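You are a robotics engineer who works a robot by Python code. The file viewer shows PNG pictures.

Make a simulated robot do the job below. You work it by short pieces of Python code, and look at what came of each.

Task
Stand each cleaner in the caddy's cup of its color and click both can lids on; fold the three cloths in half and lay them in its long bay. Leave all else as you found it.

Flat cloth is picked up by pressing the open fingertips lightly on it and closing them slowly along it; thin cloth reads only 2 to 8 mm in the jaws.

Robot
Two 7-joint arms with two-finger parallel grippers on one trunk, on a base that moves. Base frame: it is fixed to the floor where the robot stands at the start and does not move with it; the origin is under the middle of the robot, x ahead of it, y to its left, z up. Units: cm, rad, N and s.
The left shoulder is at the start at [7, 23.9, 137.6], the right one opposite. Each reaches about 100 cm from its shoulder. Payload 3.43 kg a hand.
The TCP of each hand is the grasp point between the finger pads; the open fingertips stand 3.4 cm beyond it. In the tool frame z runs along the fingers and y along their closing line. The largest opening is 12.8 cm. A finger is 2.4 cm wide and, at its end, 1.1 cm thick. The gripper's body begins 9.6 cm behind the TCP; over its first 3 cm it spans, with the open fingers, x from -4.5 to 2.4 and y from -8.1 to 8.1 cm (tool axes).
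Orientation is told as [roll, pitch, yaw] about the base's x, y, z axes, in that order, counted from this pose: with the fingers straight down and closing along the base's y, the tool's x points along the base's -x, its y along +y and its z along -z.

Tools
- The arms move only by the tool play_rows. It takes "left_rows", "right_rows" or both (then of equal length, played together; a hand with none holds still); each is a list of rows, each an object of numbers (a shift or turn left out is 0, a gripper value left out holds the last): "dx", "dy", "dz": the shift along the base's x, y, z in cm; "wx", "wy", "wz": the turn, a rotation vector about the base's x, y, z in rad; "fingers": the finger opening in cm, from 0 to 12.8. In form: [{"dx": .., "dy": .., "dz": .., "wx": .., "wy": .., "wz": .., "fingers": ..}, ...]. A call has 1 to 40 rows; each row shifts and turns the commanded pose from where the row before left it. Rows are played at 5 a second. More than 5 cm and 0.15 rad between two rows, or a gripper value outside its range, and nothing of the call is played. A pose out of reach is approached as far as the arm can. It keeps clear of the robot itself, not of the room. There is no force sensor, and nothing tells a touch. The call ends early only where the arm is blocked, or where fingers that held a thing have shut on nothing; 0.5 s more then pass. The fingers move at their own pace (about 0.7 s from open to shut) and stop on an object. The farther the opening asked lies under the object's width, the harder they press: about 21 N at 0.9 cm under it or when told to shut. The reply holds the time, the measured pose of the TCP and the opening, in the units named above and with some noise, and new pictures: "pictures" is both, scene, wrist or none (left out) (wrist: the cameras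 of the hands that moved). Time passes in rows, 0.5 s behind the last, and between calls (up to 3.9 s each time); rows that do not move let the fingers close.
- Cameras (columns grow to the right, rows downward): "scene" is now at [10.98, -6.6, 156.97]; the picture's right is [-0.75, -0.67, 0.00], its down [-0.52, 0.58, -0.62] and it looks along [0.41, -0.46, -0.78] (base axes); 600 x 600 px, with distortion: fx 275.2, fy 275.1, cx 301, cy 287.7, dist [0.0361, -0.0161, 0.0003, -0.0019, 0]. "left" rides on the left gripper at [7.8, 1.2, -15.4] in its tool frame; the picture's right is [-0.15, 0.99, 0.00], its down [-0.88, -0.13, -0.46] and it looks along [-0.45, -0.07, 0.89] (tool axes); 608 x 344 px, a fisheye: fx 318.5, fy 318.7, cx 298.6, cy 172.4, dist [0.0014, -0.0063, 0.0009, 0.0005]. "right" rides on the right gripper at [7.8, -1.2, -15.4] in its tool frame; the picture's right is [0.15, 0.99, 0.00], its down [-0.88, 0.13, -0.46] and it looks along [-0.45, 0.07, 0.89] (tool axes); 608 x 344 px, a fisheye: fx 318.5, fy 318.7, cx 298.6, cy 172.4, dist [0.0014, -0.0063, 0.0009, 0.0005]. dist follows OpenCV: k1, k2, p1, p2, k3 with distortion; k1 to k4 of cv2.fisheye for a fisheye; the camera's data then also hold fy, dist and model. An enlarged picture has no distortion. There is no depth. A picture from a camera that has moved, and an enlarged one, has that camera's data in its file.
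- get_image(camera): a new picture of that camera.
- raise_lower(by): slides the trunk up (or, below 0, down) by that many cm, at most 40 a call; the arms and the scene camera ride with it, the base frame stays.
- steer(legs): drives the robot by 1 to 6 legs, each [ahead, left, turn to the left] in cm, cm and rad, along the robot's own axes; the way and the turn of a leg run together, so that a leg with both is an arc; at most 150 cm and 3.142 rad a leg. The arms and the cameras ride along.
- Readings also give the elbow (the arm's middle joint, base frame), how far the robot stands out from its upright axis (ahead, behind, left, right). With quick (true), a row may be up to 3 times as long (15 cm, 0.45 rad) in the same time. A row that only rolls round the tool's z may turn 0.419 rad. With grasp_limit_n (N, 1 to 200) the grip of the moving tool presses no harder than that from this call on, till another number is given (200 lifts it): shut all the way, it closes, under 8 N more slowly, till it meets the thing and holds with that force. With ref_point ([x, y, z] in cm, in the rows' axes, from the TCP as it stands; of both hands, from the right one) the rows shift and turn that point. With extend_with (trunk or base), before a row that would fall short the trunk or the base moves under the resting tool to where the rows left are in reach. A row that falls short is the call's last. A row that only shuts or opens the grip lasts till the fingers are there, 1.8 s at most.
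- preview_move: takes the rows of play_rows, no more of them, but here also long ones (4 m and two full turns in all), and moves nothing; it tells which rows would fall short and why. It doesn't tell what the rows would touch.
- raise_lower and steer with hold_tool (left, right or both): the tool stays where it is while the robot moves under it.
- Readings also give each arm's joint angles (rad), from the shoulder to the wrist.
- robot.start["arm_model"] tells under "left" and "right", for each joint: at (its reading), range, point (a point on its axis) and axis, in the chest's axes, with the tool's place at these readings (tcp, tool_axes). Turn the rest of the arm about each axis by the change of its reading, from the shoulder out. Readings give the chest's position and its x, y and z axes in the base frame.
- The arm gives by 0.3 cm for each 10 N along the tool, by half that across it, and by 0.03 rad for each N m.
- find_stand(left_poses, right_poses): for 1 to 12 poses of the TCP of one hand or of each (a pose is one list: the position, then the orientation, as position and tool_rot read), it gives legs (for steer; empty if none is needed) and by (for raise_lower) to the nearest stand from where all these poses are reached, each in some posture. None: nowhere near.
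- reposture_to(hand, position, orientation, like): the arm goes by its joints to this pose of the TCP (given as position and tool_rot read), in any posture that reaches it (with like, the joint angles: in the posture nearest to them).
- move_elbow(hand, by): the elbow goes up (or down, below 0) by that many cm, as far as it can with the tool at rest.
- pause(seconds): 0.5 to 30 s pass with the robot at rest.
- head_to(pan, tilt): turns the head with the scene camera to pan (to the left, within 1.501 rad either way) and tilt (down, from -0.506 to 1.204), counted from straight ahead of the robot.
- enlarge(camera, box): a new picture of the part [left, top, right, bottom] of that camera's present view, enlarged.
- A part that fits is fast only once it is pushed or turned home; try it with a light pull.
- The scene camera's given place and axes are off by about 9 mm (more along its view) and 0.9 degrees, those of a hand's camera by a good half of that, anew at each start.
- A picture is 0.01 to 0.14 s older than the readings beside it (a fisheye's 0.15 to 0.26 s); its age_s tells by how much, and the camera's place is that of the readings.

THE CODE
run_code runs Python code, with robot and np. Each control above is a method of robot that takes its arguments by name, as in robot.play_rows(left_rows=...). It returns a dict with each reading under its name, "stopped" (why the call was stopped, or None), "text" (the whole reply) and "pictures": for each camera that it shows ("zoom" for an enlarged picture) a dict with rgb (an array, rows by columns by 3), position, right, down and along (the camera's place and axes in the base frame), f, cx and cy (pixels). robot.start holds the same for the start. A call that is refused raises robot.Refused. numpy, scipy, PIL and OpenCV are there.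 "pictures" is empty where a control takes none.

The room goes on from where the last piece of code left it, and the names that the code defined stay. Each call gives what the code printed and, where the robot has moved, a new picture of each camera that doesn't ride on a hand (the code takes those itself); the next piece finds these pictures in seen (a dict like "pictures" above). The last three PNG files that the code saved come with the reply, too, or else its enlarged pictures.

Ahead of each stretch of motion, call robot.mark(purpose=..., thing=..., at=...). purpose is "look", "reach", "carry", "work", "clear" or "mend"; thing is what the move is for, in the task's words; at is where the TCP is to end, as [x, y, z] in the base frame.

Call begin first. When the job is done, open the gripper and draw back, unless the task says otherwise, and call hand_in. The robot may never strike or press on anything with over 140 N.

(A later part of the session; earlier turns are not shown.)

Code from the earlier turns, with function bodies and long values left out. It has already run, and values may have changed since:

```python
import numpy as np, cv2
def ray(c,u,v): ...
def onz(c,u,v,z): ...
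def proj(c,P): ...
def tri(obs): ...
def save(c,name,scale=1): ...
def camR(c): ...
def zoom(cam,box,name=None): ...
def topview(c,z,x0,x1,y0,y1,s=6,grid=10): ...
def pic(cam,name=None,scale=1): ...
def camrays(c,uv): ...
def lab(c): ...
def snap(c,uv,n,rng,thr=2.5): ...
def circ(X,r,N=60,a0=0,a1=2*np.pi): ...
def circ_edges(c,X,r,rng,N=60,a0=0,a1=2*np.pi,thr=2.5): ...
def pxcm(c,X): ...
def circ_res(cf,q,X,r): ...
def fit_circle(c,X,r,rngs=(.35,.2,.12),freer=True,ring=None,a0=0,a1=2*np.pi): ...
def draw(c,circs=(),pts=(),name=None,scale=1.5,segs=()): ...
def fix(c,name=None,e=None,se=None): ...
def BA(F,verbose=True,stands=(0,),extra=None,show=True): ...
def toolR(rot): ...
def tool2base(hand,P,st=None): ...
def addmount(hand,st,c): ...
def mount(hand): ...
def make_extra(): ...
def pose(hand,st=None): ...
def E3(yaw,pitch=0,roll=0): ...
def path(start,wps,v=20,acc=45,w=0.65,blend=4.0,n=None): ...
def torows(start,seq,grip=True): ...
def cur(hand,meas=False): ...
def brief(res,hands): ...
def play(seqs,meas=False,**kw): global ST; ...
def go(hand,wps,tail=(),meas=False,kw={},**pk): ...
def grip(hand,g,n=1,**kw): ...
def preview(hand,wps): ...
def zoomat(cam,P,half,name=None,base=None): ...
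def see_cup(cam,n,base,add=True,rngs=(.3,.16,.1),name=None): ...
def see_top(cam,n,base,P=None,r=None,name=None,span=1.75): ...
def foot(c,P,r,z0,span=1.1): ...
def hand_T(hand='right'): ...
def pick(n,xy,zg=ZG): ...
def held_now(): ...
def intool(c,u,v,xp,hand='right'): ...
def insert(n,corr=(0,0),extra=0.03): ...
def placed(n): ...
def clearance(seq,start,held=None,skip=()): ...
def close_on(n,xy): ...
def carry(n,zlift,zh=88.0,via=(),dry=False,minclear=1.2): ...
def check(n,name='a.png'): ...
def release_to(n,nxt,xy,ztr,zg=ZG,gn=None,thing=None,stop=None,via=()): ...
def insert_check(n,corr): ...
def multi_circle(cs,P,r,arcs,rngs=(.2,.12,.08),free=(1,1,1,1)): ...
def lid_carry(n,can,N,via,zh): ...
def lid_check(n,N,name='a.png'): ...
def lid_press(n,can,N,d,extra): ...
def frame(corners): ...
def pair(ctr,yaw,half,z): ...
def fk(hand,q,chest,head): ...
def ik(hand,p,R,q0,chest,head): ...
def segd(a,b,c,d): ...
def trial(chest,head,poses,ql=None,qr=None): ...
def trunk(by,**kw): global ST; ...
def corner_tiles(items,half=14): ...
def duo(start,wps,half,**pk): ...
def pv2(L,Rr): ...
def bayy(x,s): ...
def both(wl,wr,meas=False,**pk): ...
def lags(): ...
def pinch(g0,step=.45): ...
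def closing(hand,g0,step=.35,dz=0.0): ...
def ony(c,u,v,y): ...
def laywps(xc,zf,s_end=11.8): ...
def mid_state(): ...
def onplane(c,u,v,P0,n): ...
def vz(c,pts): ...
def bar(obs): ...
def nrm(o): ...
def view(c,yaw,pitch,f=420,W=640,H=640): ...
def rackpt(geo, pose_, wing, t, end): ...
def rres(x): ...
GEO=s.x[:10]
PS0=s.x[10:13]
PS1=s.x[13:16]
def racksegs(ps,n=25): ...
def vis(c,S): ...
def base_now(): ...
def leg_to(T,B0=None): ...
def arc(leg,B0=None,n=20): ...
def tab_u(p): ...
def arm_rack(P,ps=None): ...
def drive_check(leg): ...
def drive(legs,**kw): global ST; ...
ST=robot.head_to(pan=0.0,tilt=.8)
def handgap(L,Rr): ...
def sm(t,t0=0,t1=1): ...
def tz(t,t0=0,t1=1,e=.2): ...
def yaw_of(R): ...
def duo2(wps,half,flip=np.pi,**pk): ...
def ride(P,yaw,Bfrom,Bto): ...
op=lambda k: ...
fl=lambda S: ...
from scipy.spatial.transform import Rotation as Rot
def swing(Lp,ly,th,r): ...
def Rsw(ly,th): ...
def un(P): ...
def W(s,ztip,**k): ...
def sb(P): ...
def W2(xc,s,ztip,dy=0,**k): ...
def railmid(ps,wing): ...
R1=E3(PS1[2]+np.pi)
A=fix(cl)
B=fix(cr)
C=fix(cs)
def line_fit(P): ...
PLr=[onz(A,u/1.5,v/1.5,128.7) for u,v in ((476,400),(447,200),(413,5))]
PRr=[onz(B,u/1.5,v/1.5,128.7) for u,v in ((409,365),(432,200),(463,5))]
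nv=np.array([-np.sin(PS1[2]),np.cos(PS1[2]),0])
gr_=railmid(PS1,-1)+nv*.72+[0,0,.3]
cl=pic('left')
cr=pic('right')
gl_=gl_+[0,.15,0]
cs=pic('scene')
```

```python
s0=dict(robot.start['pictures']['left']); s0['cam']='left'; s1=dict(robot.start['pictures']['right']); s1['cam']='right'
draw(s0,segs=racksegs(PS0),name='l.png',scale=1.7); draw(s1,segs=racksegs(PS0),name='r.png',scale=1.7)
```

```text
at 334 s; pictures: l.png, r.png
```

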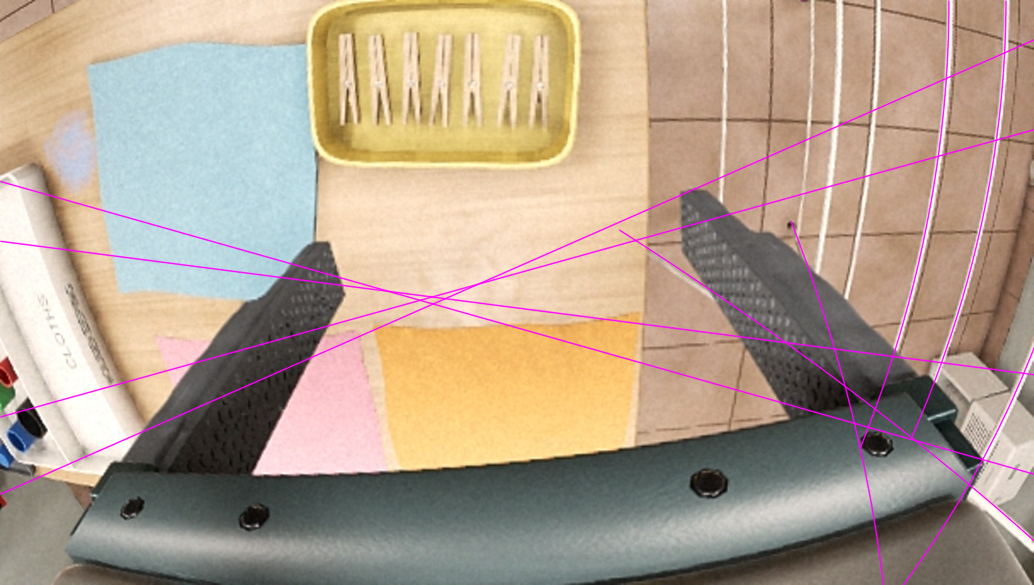

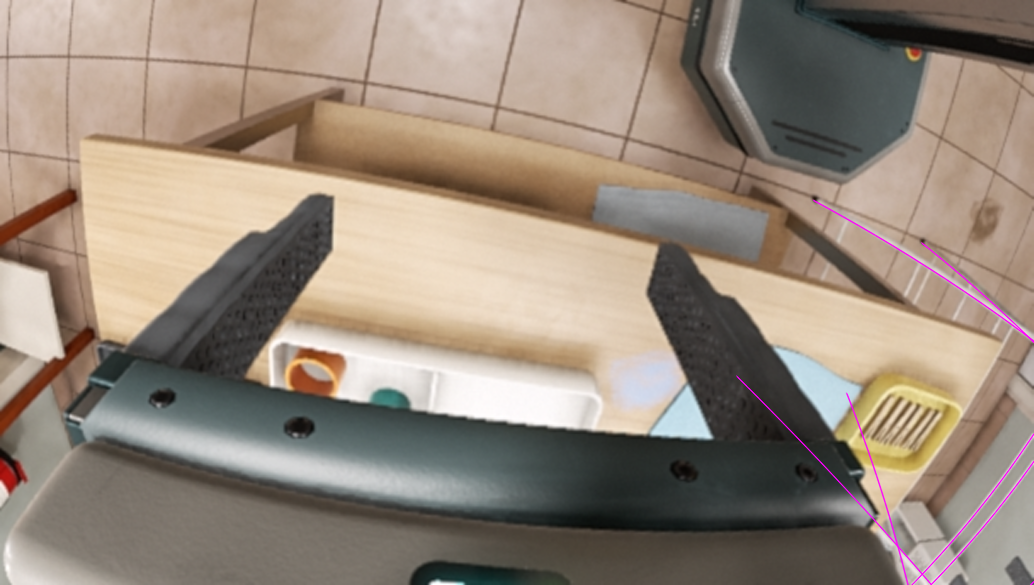

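```python
foot=np.array([36.85,20.9,0]); dth=PS0[2]-PS1[2]; N=22; L=[];Rr=[]
pl0=cur('left')[0]; pr0=cur('right')[0]
for i in range(1,N+1):
    t=i/N; s=t-np.sin(2*np.pi*t)/(2*np.pi); s=.5*s+.5*t*t*(3-2*t); Q=Rot.from_rotvec([0,0,dth*s]); sh=np.array([0,-.2,0])*s
    L.append((foot+Q.apply(pl0-foot)+sh,Q*R1,0.)); Rr.append((foot+Q.apply(pr0-foot)+sh,Q*R1,0.))
print(L[-1][0],Rr[-1][0],pv2(L,Rr))
robot.mark(purpose='mend',thing='drying rack',at=[float(x) for x in Rr[-1][0]-[0,0,2]])
play({'left':L,'right':Rr}); lags()
cs=pic('scene'); draw(cs,segs=racksegs(PS0),name='scene.png',scale=1.6)
```

```text
[ 69.37  64.12 131.  ] [ 66.5   21.93 131.  ] every row is in reach
left [ 69.44  64.42 130.93] [0.005, 0.009, 3.075] gap 0.6 | cmd [ 69.37  64.12 131.  ] | elbow [37.8, 77.8, 149.5] q [1.72, 1.02, -1.55, 1.46, -1.51, 1.72, 0.45]
right [ 66.57  22.13 130.97] [0.0, 0.002, 3.075] gap 0.6 | cmd [ 66.5   21.93 131.  ] | elbow [49.3, -7.5, 150.61] q [1.68, 0.11, -1.48, 1.34, 1.65, -1.69, -1.92]
t 338.2 chest [2.55, 21.9, 145.6] stopped None
lag {'left': [0.07, 0.3, -0.07], 'right': [0.07, 0.2, -0.03]}
at 338 s; pictures: scene, scene.png
```

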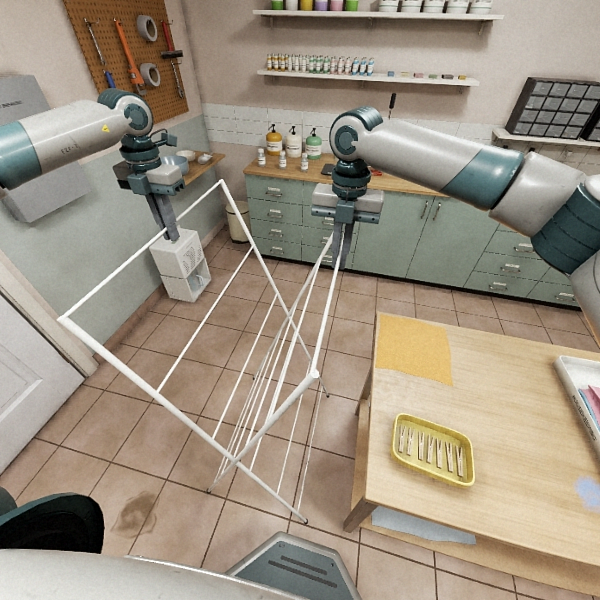

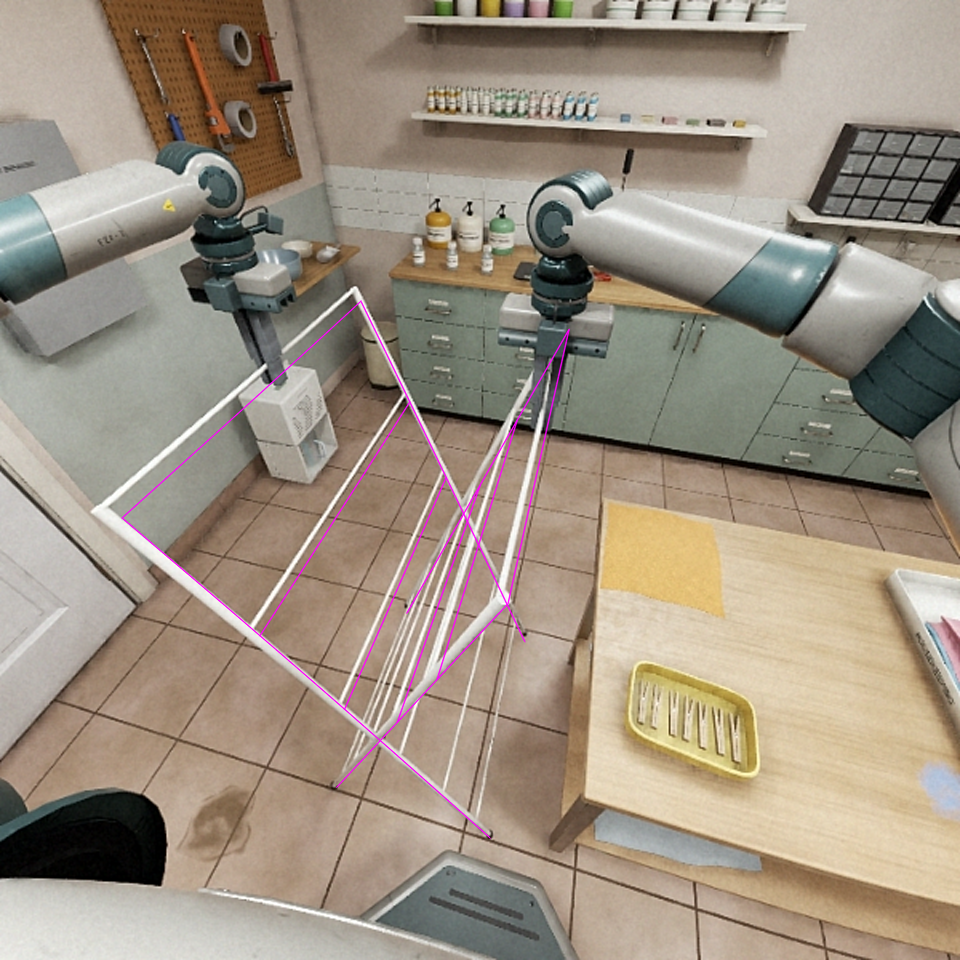

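```python
pl,Rl,_=cur('left'); pr,Rr_,_=cur('right')
a=pl+[0,-.3,-2.02]; b=pr+[0,-.3,-2.02]
both([dict(p=a,R=Rl,g=0,v=2.5)],[dict(p=b,R=Rr_,g=0,v=2.5)]); lags()
robot.mark(purpose='clear',thing='drying rack',at=[float(x) for x in b+[0,0,8.3]])
play({'left':[(a,Rl,4.5)],'right':[(b,Rr_,4.5)]})
both([dict(p=a+[0,0,8.5],R=Rl,g=4.5,v=12)],[dict(p=b+[0,0,8.5],R=Rr_,g=4.5,v=12)])
cs=pic('scene'); draw(cs,segs=racksegs(PS0),name='scene.png',scale=1.6)
cl=pic('left'); cr=pic('right')
draw(cr,segs=racksegs(PS0),name='r.png',scale=1.5)
```

```text
left [ 69.33  64.06 129.09] [0.005, 0.0, 3.074] gap 0.6 | cmd [ 69.37  63.82 128.98] | elbow [37.9, 77.7, 149.1] q [1.71, 1.02, -1.58, 1.46, -1.51, 1.68, 0.45]
right [ 66.48  21.77 129.07] [0.0, -0.005, 3.075] gap 0.6 | cmd [ 66.5   21.63 128.98] | elbow [49.4, -7.8, 149.3] q [1.65, 0.12, -1.49, 1.34, 1.63, -1.68, -1.92]
t 339.8 chest [2.4, 21.8, 145.52] stopped None
lag {'left': [-0.04, 0.24, 0.11], 'right': [-0.02, 0.14, 0.09]}
left [ 69.32  64.05 128.94] [-0.002, -0.004, 3.075] gap 4.49 | cmd [ 69.37  63.82 128.98] | elbow [38.1, 77.6, 149.0] q [1.71, 1.01, -1.58, 1.46, -1.51, 1.68, 0.46]
right [ 66.58  21.77 128.97] [-0.002, 0.002, 3.075] gap 4.49 | cmd [ 66.5   21.63 128.98] | elbow [49.4, -7.8, 149.2] q [1.65, 0.12, -1.49, 1.34, 1.62, -1.67, -1.92]
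t 340.4 chest [2.34, 21.81, 145.52] stopped None
left [ 69.28  64.05 137.51] [-0.002, -0.002, 3.075] gap 4.49 | cmd [ 69.37  63.82 137.48] | elbow [38.6, 76.6, 152.5] q [1.83, 0.98, -1.54, 1.39, -1.48, 1.83, 0.44]
right [ 66.54  21.74 137.5 ] [-0.002, 0.002, 3.075] gap 4.49 | cmd [ 66.5   21.63 137.48] | elbow [48.8, -6.9, 154.2] q [1.76, 0.1, -1.44, 1.27, 1.7, -1.77, -1.95]
t 341.9 chest [2.32, 21.8, 145.62] stopped None
at 342 s; pictures: scene, scene.png, r.png
```

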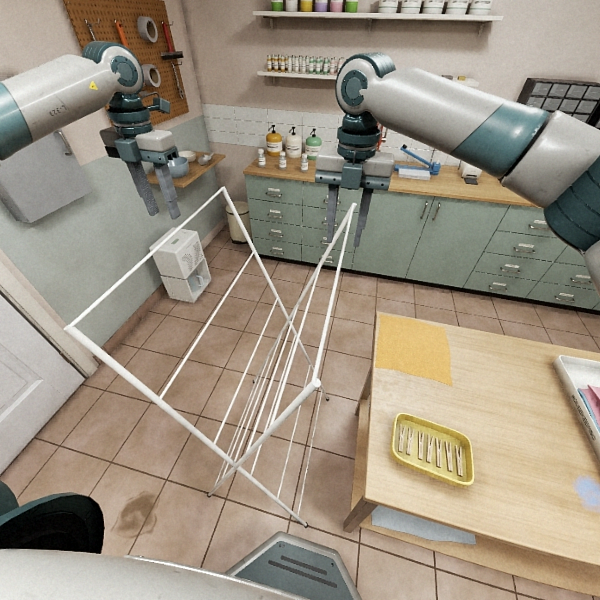

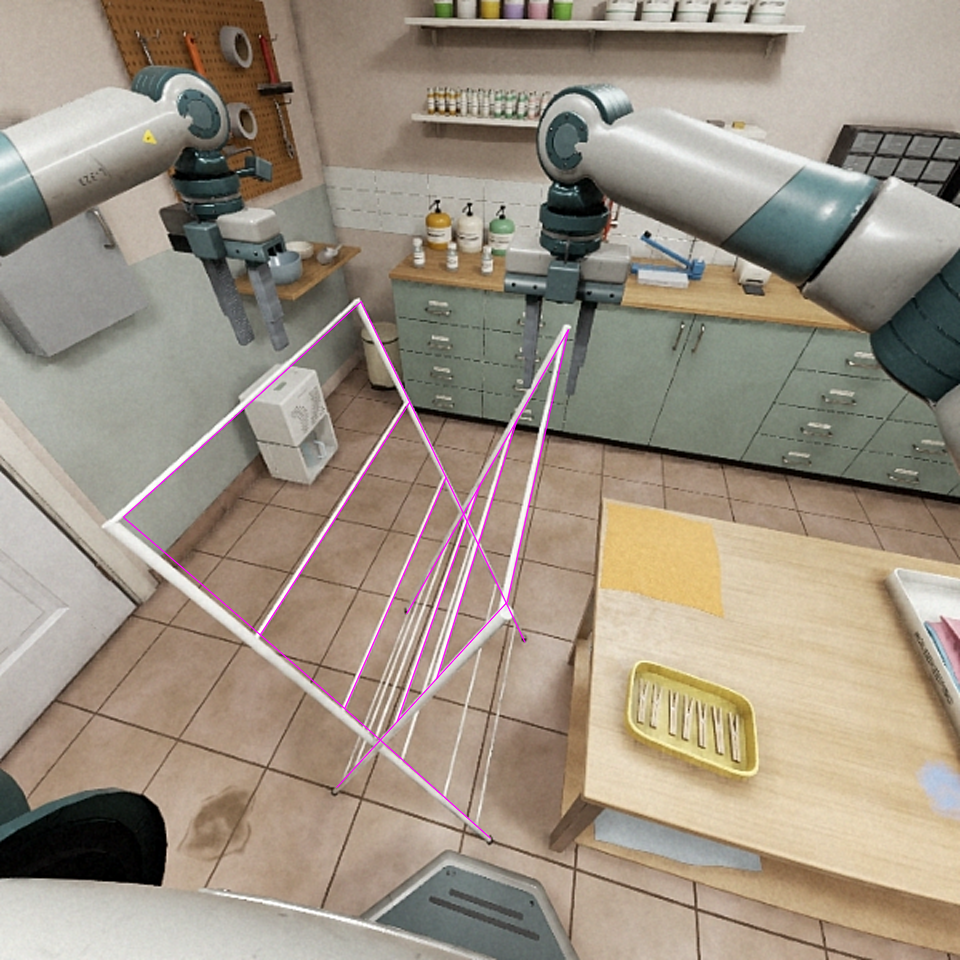

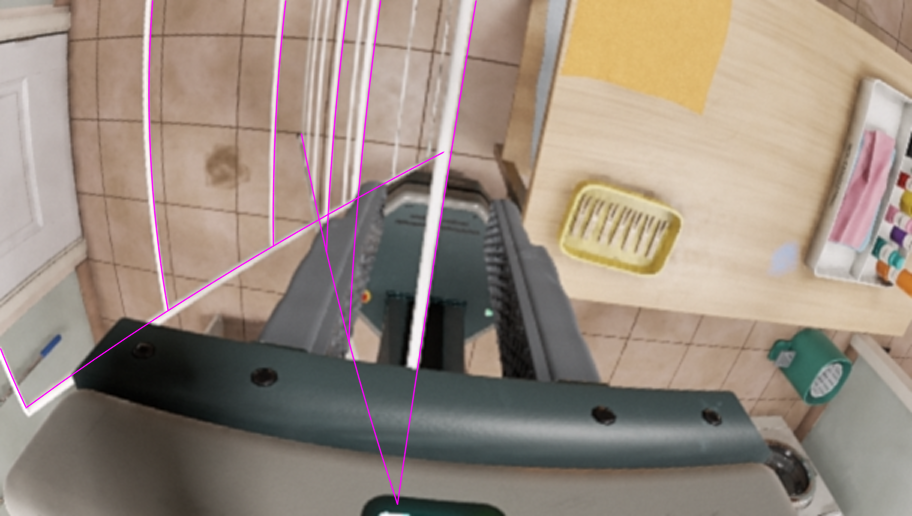

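```python
RACK=PS0
zo=zoomat('scene',[81.8,-8.3,83],55,base=cs); 
t=topview(zo,83.0,62,102,-28,12,s=18,grid=5); save(t,'top.png'); save(zo,'z1.png')
```

```text
at 342 s; pictures: top.png, z1.png
```

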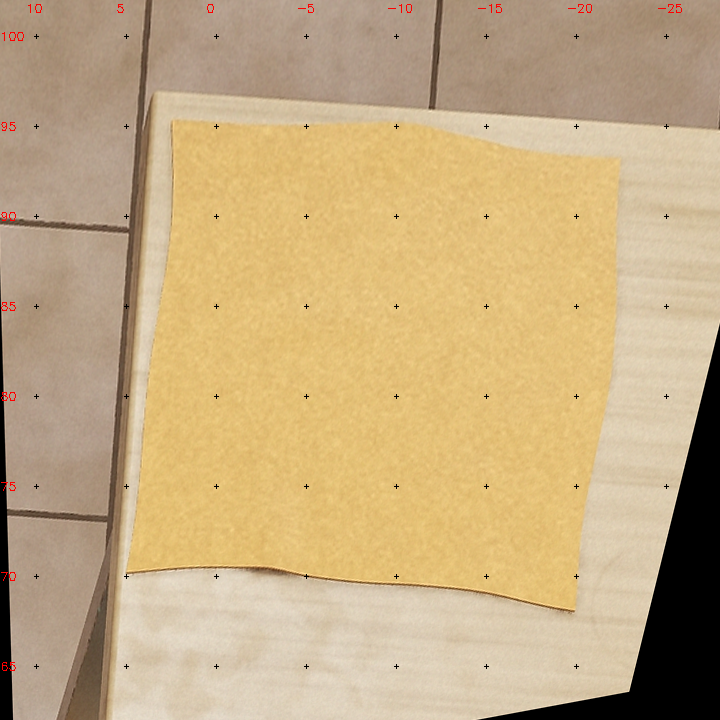

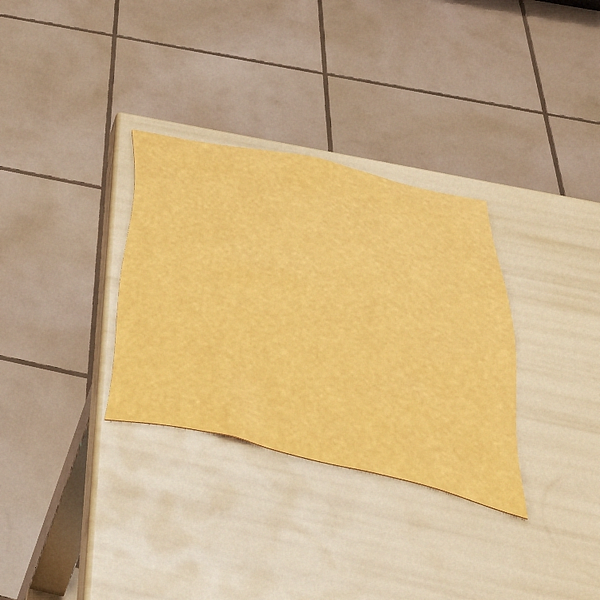

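```python
import io,contextlib
oc=np.array([81.7,-8.75]); oyaw=-np.pi/2-0.086; Ro=E3(oyaw+np.pi)
a,b=pair(oc,oyaw,9.1,86.5); print(a,b)
def sim(B,chz,seqL,seqR,ql=None,qr=None):
    ql=np.array(ST['left_joint angles']) if ql is None else ql; qr=np.array(ST['right_joint angles']) if qr is None else qr
    ch=np.array([B[0]+.3,B[1]-.1,chz]); out=[]
    for (pl,Rl),(pr,Rr__) in zip(seqL,seqR):
        ql,Pl,el=ik('left',pl,Rl,ql,ch,B[2]); qr,Pr,er=ik('right',pr,Rr__,qr,ch,B[2])
        out.append((el,er,arm_rack(Pl),Pl[3].round(0),Pr[3].round(0),ql.round(2),qr.round(2)))
    return out,ql,qr
for B in ([3.5,-12.5,.02],[3.3,-15,.03],[3.2,-17,.05],[3,-19,.1],[3,-21,.15]):
    for chz in (114,):
        o,_,_=sim(B,chz,[(a+[-8,-15,18],Ro),(a+[-4,-7,9],Ro),(a,Ro)],[(b+[-8,-15,18],Ro),(b+[-4,-7,9],Ro),(b,Ro)])
        A_=np.array([[np.cos(B[2]+np.pi/8+k*np.pi/4),np.sin(B[2]+np.pi/8+k*np.pi/4)] for k in range(8)])*32.47+B[:2]
        print(B,chz,'umax %.1f'%max(tab_u(p) for p in A_),o[0][2:4],o[-1])
```

```text
[82.48  0.32 86.5 ] [ 80.92 -17.82  86.5 ]
[3.5, -12.5, 0.02] 114 umax 2.3 (6.3, array([ 52.,  10., 122.])) (np.float64(0.0029870142831544405), np.float64(0.004374815536382961), 6.0, array([ 53.,  16., 112.]), array([ 54., -38., 112.]), array([ 1.52,  0.16, -1.58,  0.76, -1.59,  1.52, -1.07]), array([ 1.52,  0.14, -1.6 ,  0.85,  1.57, -1.51, -0.75]))
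[3.3, -15, 0.03] 114 umax 2.4 (6.7, array([ 52.,  10., 122.])) (np.float64(0.0033477152028399734), np.float64(0.005147844814984297), 7.3, array([ 52.,  15., 112.]), array([ 54., -38., 112.]), array([ 1.52,  0.18, -1.58,  0.75, -1.59,  1.52, -1.11]), array([ 1.53,  0.09, -1.61,  0.8 ,  1.57, -1.51, -0.75]))
[3.2, -17, 0.05] 114 umax 2.6 (7.3, array([ 51.,   9., 122.])) (np.float64(0.003957964789329516), np.float64(0.005516903033160629), 8.7, array([ 51.,  14., 112.]), array([ 54., -38., 112.]), array([ 1.52,  0.17, -1.58,  0.72, -1.59,  1.52, -1.16]), array([ 1.53,  0.08, -1.61,  0.79,  1.57, -1.51, -0.73]))
[3, -19, 0.1] 114 umax 2.9 (8.7, array([ 50.,   8., 122.])) (np.float64(0.006818158821154123), np.float64(0.005165030495501105), 11.3, array([ 50.,  10., 112.]), array([ 55., -40., 112.]), array([ 1.52,  0.08, -1.58,  0.57, -1.59,  1.52, -1.26]), array([ 1.53,  0.12, -1.61,  0.82,  1.58, -1.51, -0.69]))
[3, -21, 0.15] 114 umax 3.4 (10.1, array([ 48.,   6., 122.])) (np.float64(0.01855112226045858), np.float64(0.004742210642515971), 14.8, array([ 49.,   6., 112.]), array([ 56., -41., 112.]), array([ 1.52, -0.03, -1.58,  0.38, -1.58,  1.52, -1.4 ]), array([ 1.53,  0.16, -1.62,  0.86,  1.58, -1.5 , -0.64]))
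at 342 s; pictures: none, as the robot has not moved
```

```python
BO=np.array([2.6,-18.5,0.07]); cin=np.array([75.0,-33.0]); yin=-1.55
ai,bi=pair(cin,yin,10.0,137.5)
pl,yl_=ride(ai,yin+np.pi,BO,base_now()); pr,_=ride(bi,yin+np.pi,BO,base_now()); print(pl,pr,yl_)
wl=[dict(p=pl,R=E3(yl_),g=4.9,v=28)]; wr=[dict(p=pr,R=E3(yl_),g=4.9,v=28)]
sl=path(cur('left'),wl); sr=path(cur('right'),wr); n=max(len(sl),len(sr)); sl=path(cur('left'),wl,n=n); sr=path(cur('right'),wr,n=n)
print(n,pv2(sl,sr),'gap',handgap(sl,sr))
o,ql,qr=sim(base_now(),145.6,[s[:2] for s in sl],[s[:2] for s in sr]); print('A',min(x[2] for x in o),o[-1][3:])
print('C',[arm_rack(fk('left',ql,np.array([BO[0]+.3,BO[1],z]),BO[2])[0]) for z in range(146,112,-4)])
ai2,bi2=pair(cin,yin,10.0,106.0)
ts=np.linspace(0,1,8); a3=a+[0,0,3]; b3=b+[0,0,3]
o,_,_=sim(BO,114.2,[(ai2+(a3-ai2)*t,Ro) for t in ts]+[(a,Ro)],[(bi2+(b3-bi2)*t,Ro) for t in ts]+[(b,Ro)],ql,qr); print('D',[x[2] for x in o],o[-1])
```

```text
[ 72.94   7.01 137.5 ] [ 70.5  -12.84 137.5 ] 1.4485253297002147
16 every row is in reach gap 3.9
A 9.2 (array([ 50.,  31., 155.]), array([ 41., -28., 153.]), array([ 1.78, -0.18, -1.5 ,  0.65, -1.47,  1.76, -0.77]), array([ 1.78,  0.64, -1.52,  1.26,  1.68, -1.79, -0.88]))
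C [24.0, 21.4, 19.1, 17.2, 15.8, 15.0, 14.9, 15.4, 16.6]
D [16.6, 14.7, 12.6, 11.1, 10.3, 10.0, 10.1, 10.1, 10.6] (np.float64(0.00023242891570132606), np.float64(0.00016926241057377327), 10.6, array([ 50.,  11., 112.]), array([ 54., -38., 112.]), array([ 1.52,  0.12, -1.58,  0.61, -1.59,  1.52, -1.24]), array([ 1.52,  0.06, -1.6 ,  0.73,  1.56, -1.51, -0.74]))
at 342 s; pictures: scene
```

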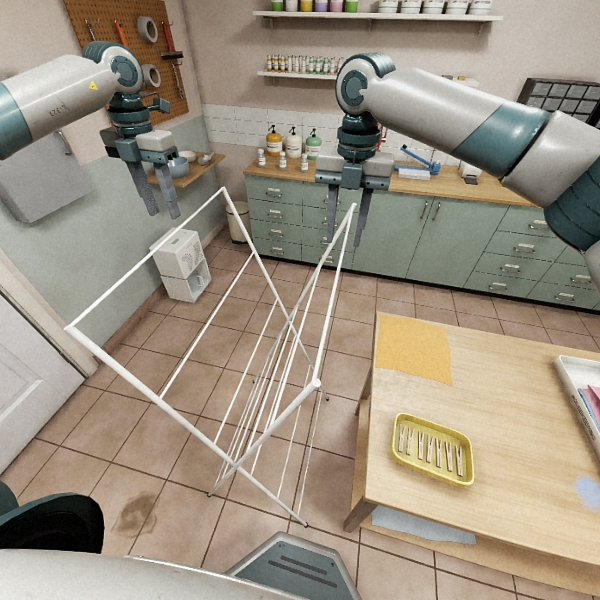

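```python
robot.mark(purpose='reach',thing='orange cloth',at=[float(x) for x in b])
play({'left':sl,'right':sr})
leg=leg_to(list(BO)); print(leg); drive_check(leg)
A_=arc(leg)
def octo(B): return np.array([[np.cos(B[2]+np.pi/8+k*np.pi/4),np.sin(B[2]+np.pi/8+k*np.pi/4)] for k in range(8)])*32.47+B[:2]
print('umax',max(tab_u(p) for B in A_ for p in octo(B)),'xmax',max(octo(B)[:,0].max() for B in A_ if B[1]>0))
```

```text
left [ 73.     7.28 137.47] [-0.002, 0.002, 1.449] gap 4.8 | cmd [ 72.94   7.01 137.5 ] | elbow [50.6, 32.7, 154.7] q [1.78, -0.14, -1.48, 0.72, -1.48, 1.76, -0.74]
right [ 70.58 -12.65 137.52] [0.004, -0.002, 1.45] gap 4.8 | cmd [ 70.5  -12.84 137.5 ] | elbow [40.9, -27.9, 153.5] q [1.78, 0.63, -1.5, 1.27, 1.68, -1.8, -0.86]
t 346.3 chest [2.38, 21.34, 145.62] stopped None
[0.5342084071855503, -40.29360854482417, 0.14316705951533443]
end [  2.6  -18.5    0.07] base to shelf 33.5 arms to rack [13.4 28.4]
umax 2.2740067970683917 xmax 32.956450564231105
at 346 s; pictures: scene
```

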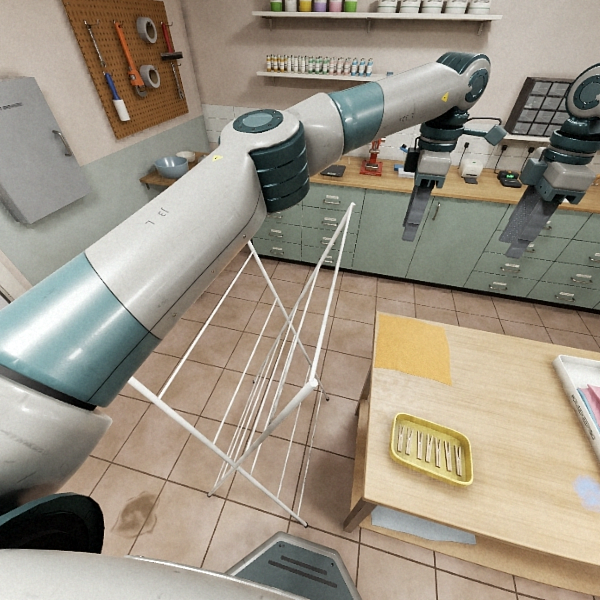

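```python
BO=np.array([2.1,-18.3,0.06]); leg=leg_to(list(BO))
robot.head_to(pan=0.0,tilt=0.7)
drive([[float(x) for x in leg]])
q=np.array(ST['left_joint angles']); ch=np.array(ST['chest position'])
print('C',[arm_rack(fk('left',q,np.array([ch[0],ch[1],z]),base_now()[2])[0]) for z in range(146,112,-4)])
cs=pic('scene'); draw(cs,segs=racksegs(PS0),name='scene.png',scale=1.4)
```

```text
left [ 74.16 -23.45 137.47] [-0.002, 0.002, 1.581] gap 4.8 | cmd [ 74.16 -23.45 137.47] | elbow [48.6, -1.2, 154.7] q [1.78, -0.14, -1.48, 0.73, -1.48, 1.76, -0.73]
right [ 74.35 -43.47 137.53] [0.004, -0.002, 1.583] gap 4.8 | cmd [ 74.35 -43.47 137.53] | elbow [47.0, -62.7, 153.5] q [1.78, 0.63, -1.5, 1.28, 1.68, -1.8, -0.86]
t 351.0 chest [2.33, -18.85, 145.62] stopped None
[1.74, -19.31, 0.063] [  1.74 -19.31   0.06] u -29.988985999999993
C [23.9, 21.3, 18.9, 16.9, 15.5, 14.7, 14.5, 15.0, 16.1]
at 351 s; pictures: scene, scene.png
```

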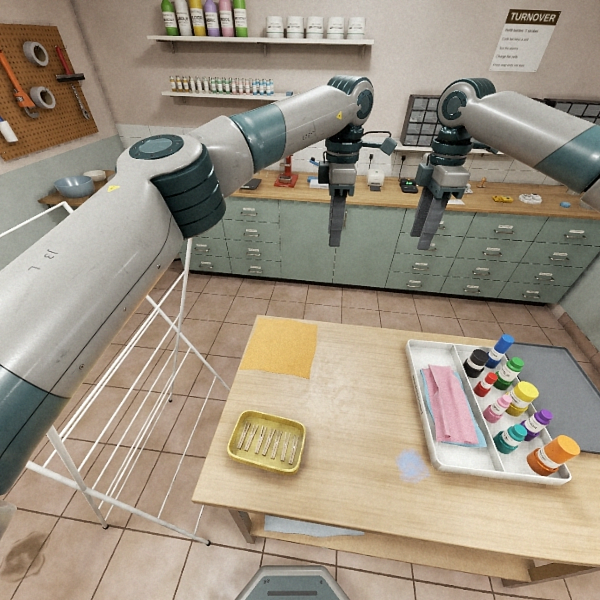

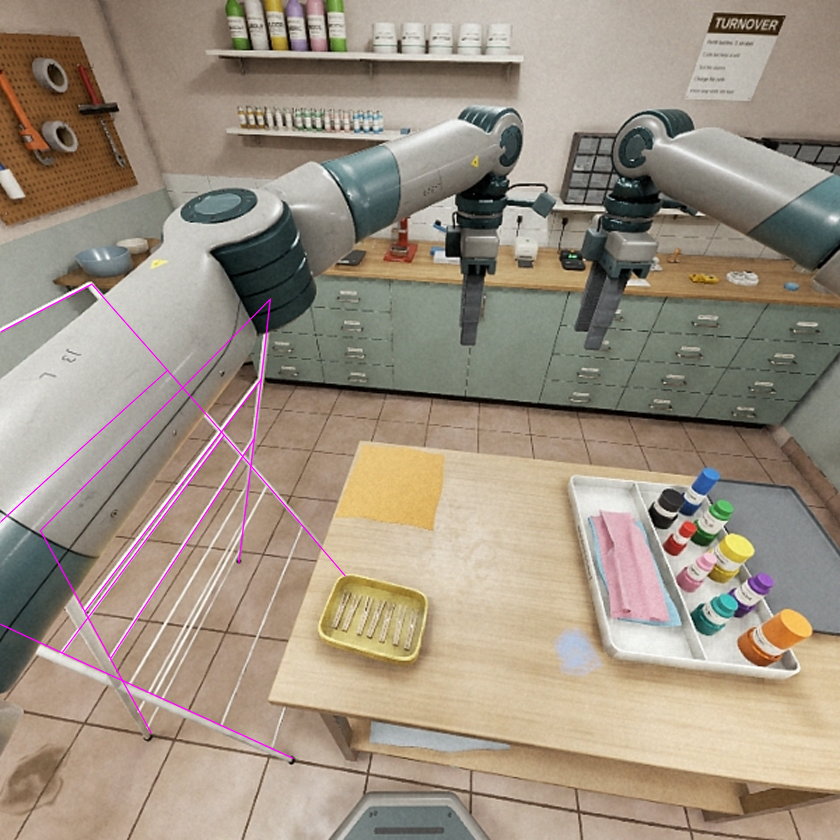

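```python
zo=zoomat('scene',[81.8,-8.3,83],50,base=cs); t1=topview(zo,83.0,62,102,-28,12,s=15,grid=5)
o,_,_=sim(np.array([2.0,-19.0,0.063]),113,[(a+[-4,-7,9],Ro),(a,Ro)],[(b+[-4,-7,9],Ro),(b,Ro)]); print(o[-1])
trunk(-32)
cs=pic('scene'); zo2=zoomat('scene',[81.8,-8.3,83],65,base=cs); t2=topview(zo2,83.0,62,102,-28,12,s=15,grid=5)
save(np.hstack([t1,t2]),'top.png')
print(pv2([(a+[0,0,3],Ro,4.9),(a,Ro,4.9)],[(b+[0,0,3],Ro,4.9),(b,Ro,4.9)]))
```

```text
(np.float64(0.006730588922141358), np.float64(0.008258153877665807), 11.7, array([ 50.,  10., 111.]), array([ 53., -37., 111.]), array([ 1.53,  0.12, -1.57,  0.57, -1.59,  1.54, -1.27]), array([ 1.53,  0.01, -1.59,  0.65,  1.56, -1.53, -0.79]))
left [ 74.09 -23.48 105.47] [-0.002, 0.002, 1.581] gap 4.8 | cmd [ 74.09 -23.48 105.47] | elbow [48.6, -1.3, 122.7] q [1.78, -0.14, -1.48, 0.72, -1.48, 1.76, -0.74]
right [ 74.26 -43.51 105.54] [0.003, -0.004, 1.581] gap 4.8 | cmd [ 74.26 -43.51 105.54] | elbow [47.0, -62.6, 121.5] q [1.78, 0.63, -1.5, 1.27, 1.68, -1.8, -0.86]
t 355.7 chest [2.17, -18.9, 113.7] stopped None
every row is in reach
at 356 s; pictures: scene, top.png
```

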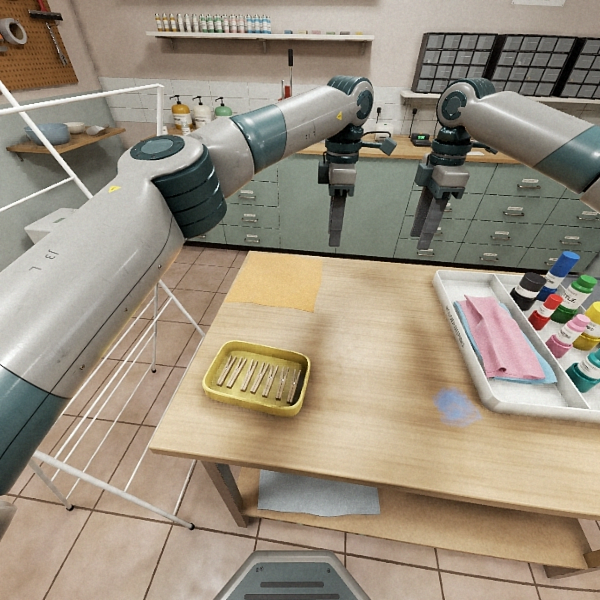

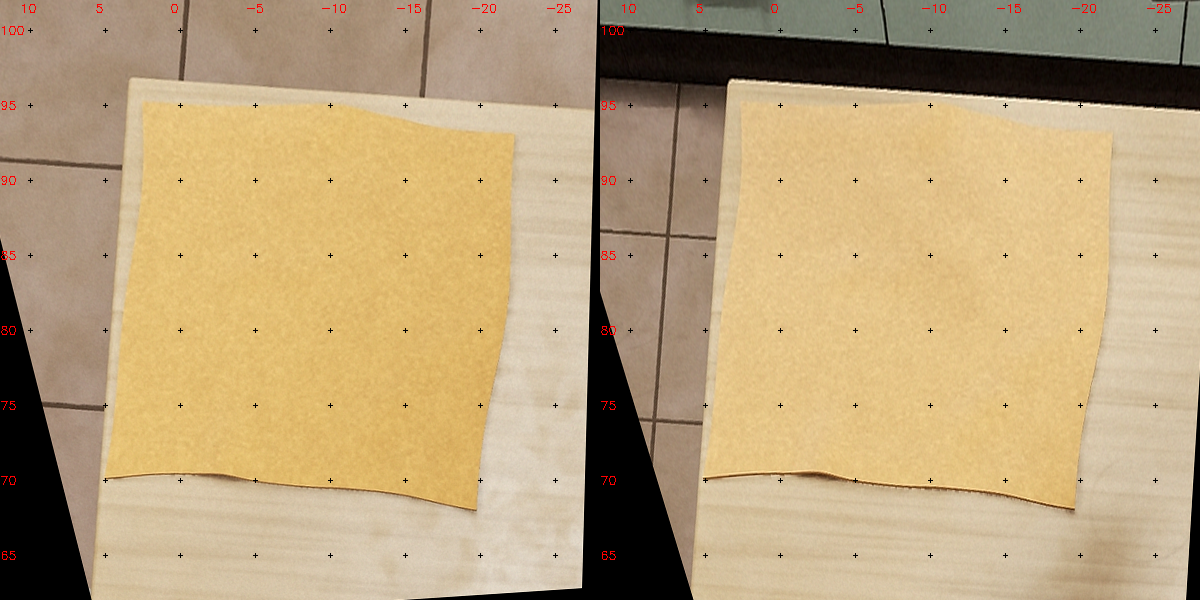

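```python
a=np.array([82.68,0.05,86.5]); b=np.array([81.03,-18.1,86.5]); oyaw=-1.6615; Ro=E3(oyaw+np.pi)
wl=[dict(p=a+[-1.5,-3,6],R=Ro,g=4.9,v=20,b=3),dict(p=a+[0,0,1.6],R=Ro,g=4.9,v=7)]; wr=[dict(p=b+[-1.5,-3.3,6],R=Ro,g=4.9,v=20,b=3),dict(p=b+[0,0,1.6],R=Ro,g=4.9,v=7)]
robot.mark(purpose='reach',thing='orange cloth',at=[float(x) for x in b])
both(wl,wr); lags()
print('rack',arm_rack(fk('left',np.array(ST['left_joint angles']),np.array(ST['chest position']),base_now()[2])[0]))
cl=pic('left'); cr=pic('right'); save(np.vstack([cl['rgb'],cr['rgb']]),'hands.png',1.5)
save(np.hstack([topview(cl,83.0,62,102,-28,12,s=15,grid=5),topview(cr,83.0,62,102,-28,12,s=15,grid=5)]),'top.png')
```

```text
left [82.8   0.05 88.06] [0.0, 0.0, 1.485] gap 4.8 | cmd [82.68  0.05 88.1 ] | elbow [49.9, 10.0, 112.7] q [1.55, 0.12, -1.56, 0.58, -1.59, 1.55, -1.26]
right [ 81.22 -18.12  88.06] [0.002, 0.002, 1.484] gap 4.8 | cmd [ 81.03 -18.1   88.1 ] | elbow [52.6, -37.1, 112.5] q [1.54, 0.01, -1.54, 0.65, 1.53, -1.56, -0.79]
t 359.5 chest [2.23, -18.71, 113.59] stopped None
lag {'left': [0.12, 0.0, -0.04], 'right': [0.19, -0.02, -0.04]}
rack 10.9
at 359 s; pictures: scene, hands.png, top.png
```

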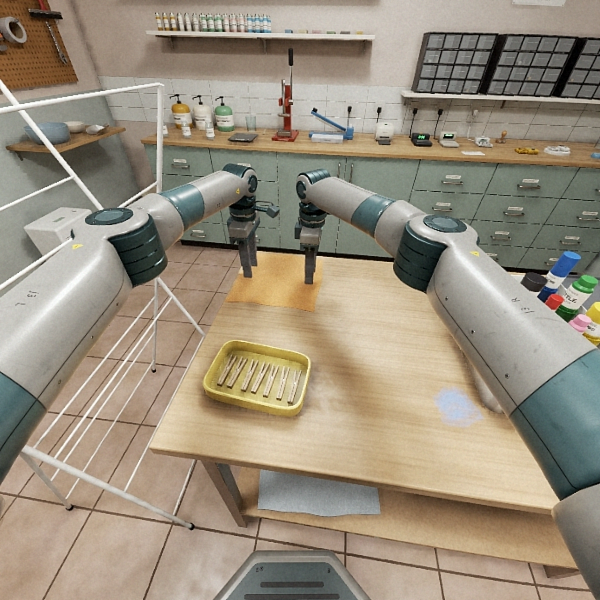

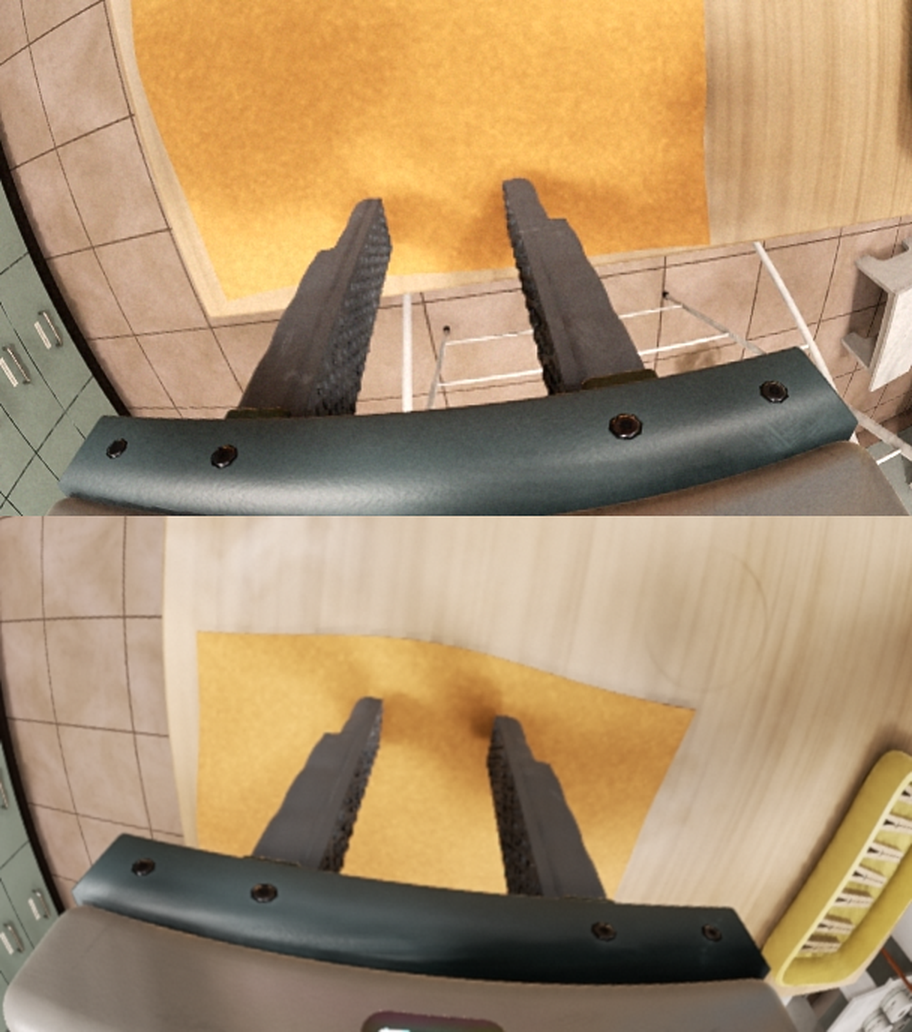

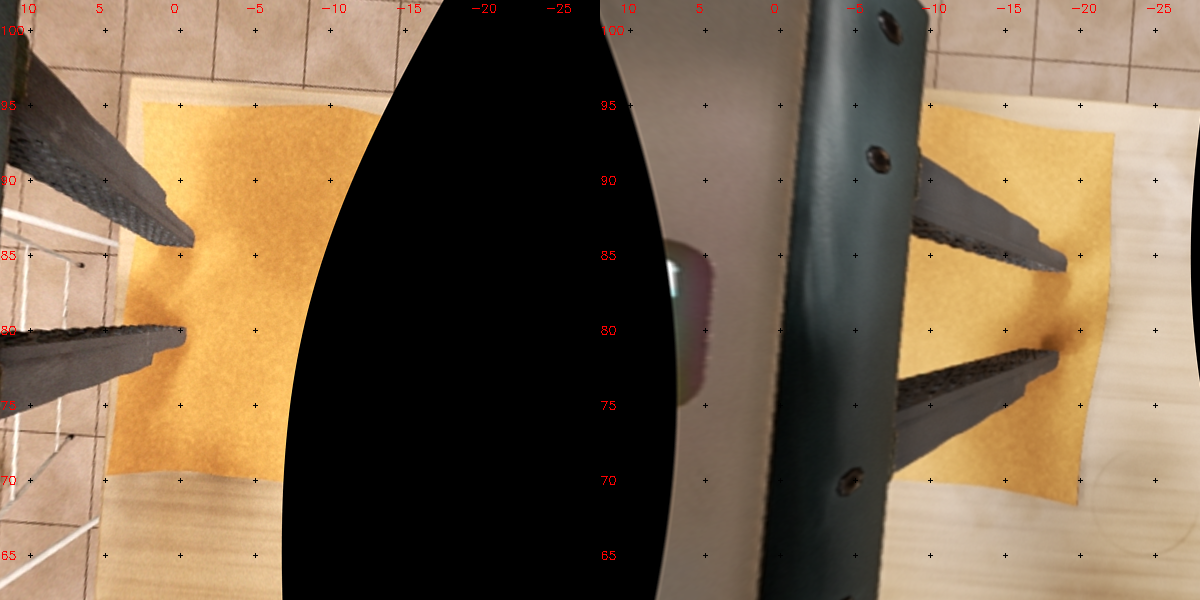

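```python
both([dict(p=a+[0,0,-.12],R=Ro,g=4.9,v=3)],[dict(p=b+[-.05,0,-.12],R=Ro,g=4.9,v=3)]); lags()
```

```text
left [82.76  0.06 86.52] [0.0, 0.0, 1.485] gap 4.8 | cmd [82.68  0.05 86.38] | elbow [49.9, 9.9, 111.9] q [1.53, 0.12, -1.57, 0.57, -1.6, 1.53, -1.26]
right [ 81.17 -18.17  86.56] [0.002, 0.002, 1.484] gap 4.79 | cmd [ 80.98 -18.1   86.38] | elbow [52.6, -37.1, 111.6] q [1.52, 0.01, -1.54, 0.64, 1.52, -1.54, -0.8]
t 360.5 chest [2.17, -18.7, 113.61] stopped None
lag {'left': [0.08, 0.01, 0.14], 'right': [0.19, -0.07, 0.18]}
at 361 s; pictures: scene
```

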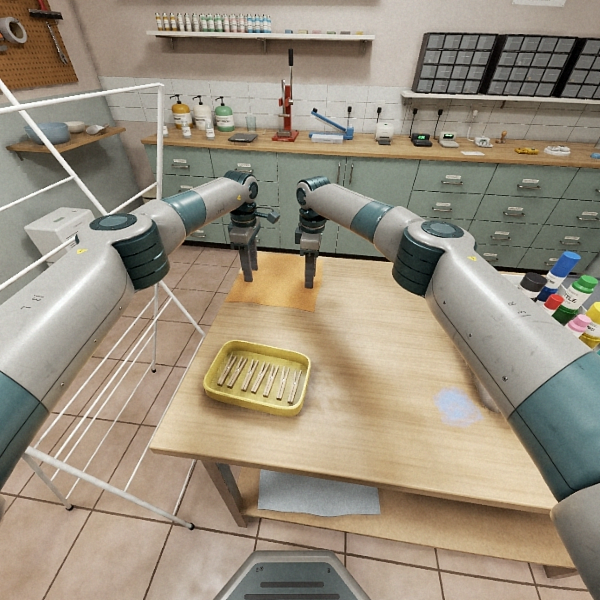

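```python
pl,Rl,_=cur('left'); pr,Rr_,_=cur('right')
gs=[4.45,4.0,3.55,3.1,2.65]
sl=[(pl+[0,0,.012*((i+1)%2)+.002*i],Rl,g) for i,g in enumerate(gs)]
sr=[(pr+[0,0,.012*((i+1)%2)+.002*i],Rr_,g) for i,g in enumerate(gs)]
play({'left':sl,'right':sr}); lags()
zs=zoomat('scene',[82,-9,84],60,'z1.png')
z3=zoom('left',[170,20,430,240]); z4=zoom('right',[170,20,430,240])
save(np.hstack([z3['rgb'],z4['rgb']]),'z3.png')
```

```text
left [82.76  0.01 86.51] [0.002, -0.003, 1.478] gap 2.65 | cmd [82.68  0.05 86.4 ] | elbow [49.9, 9.5, 111.9] q [1.53, 0.11, -1.57, 0.56, -1.6, 1.53, -1.28]
right [ 81.16 -18.17  86.55] [0.0, 0.005, 1.482] gap 2.6 | cmd [ 80.98 -18.1   86.4 ] | elbow [52.6, -36.9, 111.9] q [1.53, 0.01, -1.58, 0.64, 1.55, -1.53, -0.8]
t 363.2 chest [2.12, -18.69, 113.63] stopped None
lag {'left': [0.08, -0.04, 0.11], 'right': [0.18, -0.07, 0.15]}
at 363 s; pictures: scene, z1.png, z3.png
```

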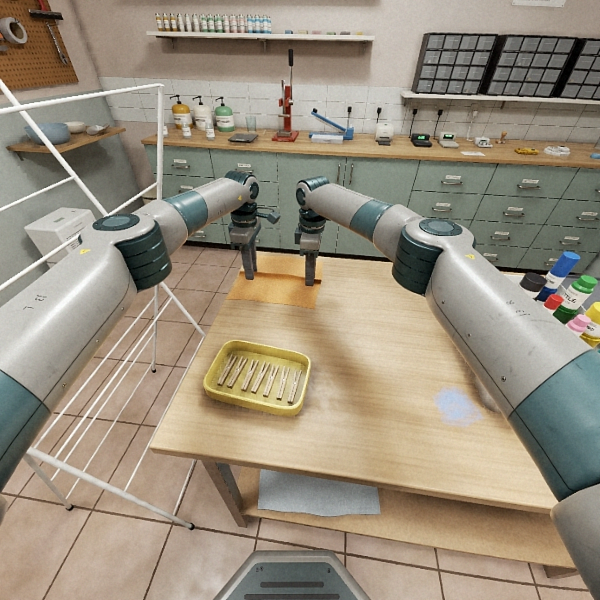

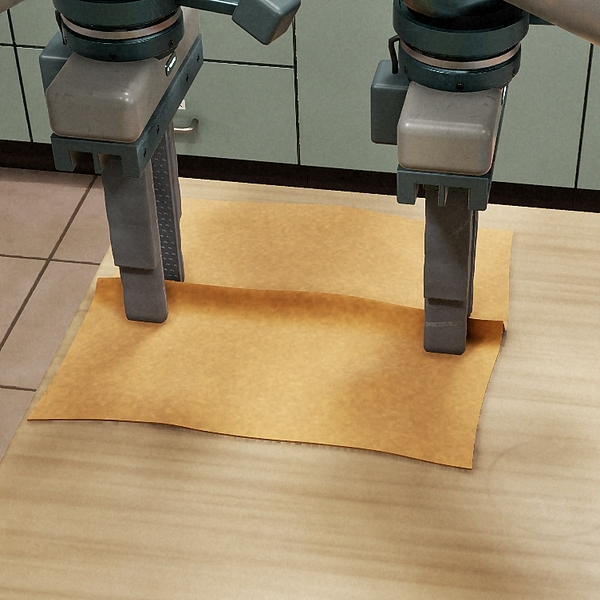

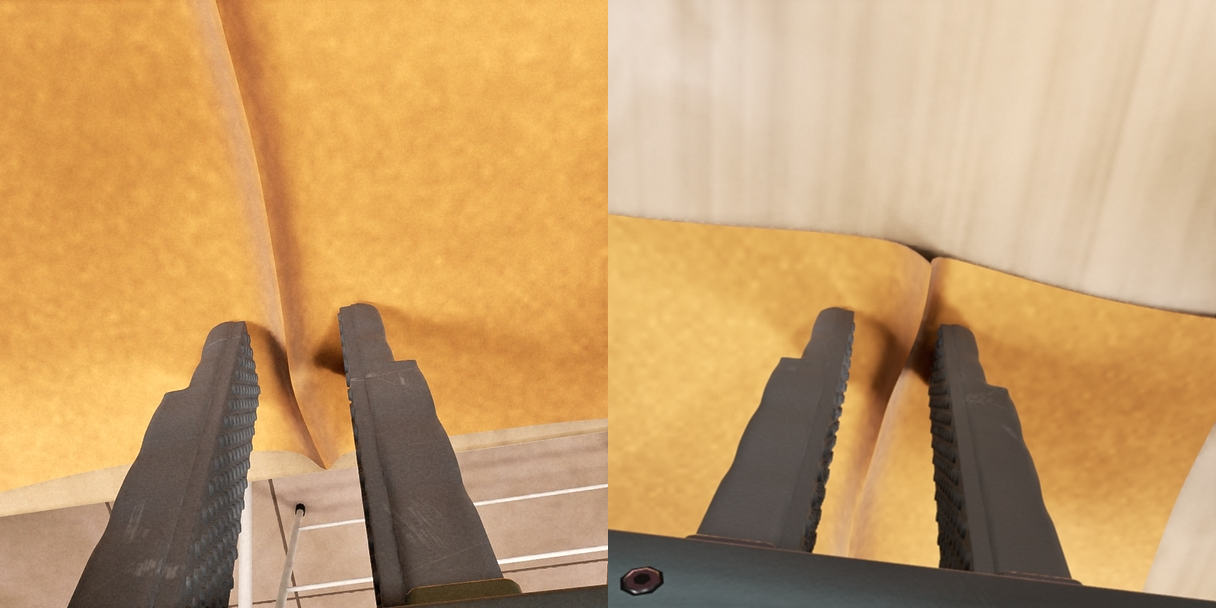

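```python
pl,Rl,_=cur('left'); pr,Rr_,_=cur('right')
gs=[2.2,1.75,1.3,0.6,0,0]
sl=[(pl+[0,0,.02*(i+1)],Rl,g) for i,g in enumerate(gs)]
sr=[(pr+[0,0,.02*(i+1)],Rr_,g) for i,g in enumerate(gs)]
play({'left':sl,'right':sr}); lags()
zs=zoomat('scene',[82,-9,84],60,'z1.png')
z3=zoom('left',[170,20,430,240]); z4=zoom('right',[170,20,430,240])
save(np.hstack([z3['rgb'],z4['rgb']]),'z3.png')
```

```text
left [82.72  0.04 86.53] [0.002, 0.003, 1.478] gap 0.22 | cmd [82.68  0.05 86.52] | elbow [49.9, 9.9, 111.9] q [1.53, 0.12, -1.57, 0.57, -1.59, 1.53, -1.27]
right [ 81.13 -18.17  86.57] [0.002, 0.0, 1.482] gap 0.24 | cmd [ 80.98 -18.1   86.52] | elbow [52.6, -37.1, 111.9] q [1.53, 0.02, -1.58, 0.65, 1.55, -1.53, -0.79]
t 365.4 chest [2.16, -18.7, 113.62] stopped None
lag {'left': [0.04, -0.01, 0.01], 'right': [0.15, -0.07, 0.05]}
at 365 s; pictures: scene, z1.png, z3.png
```

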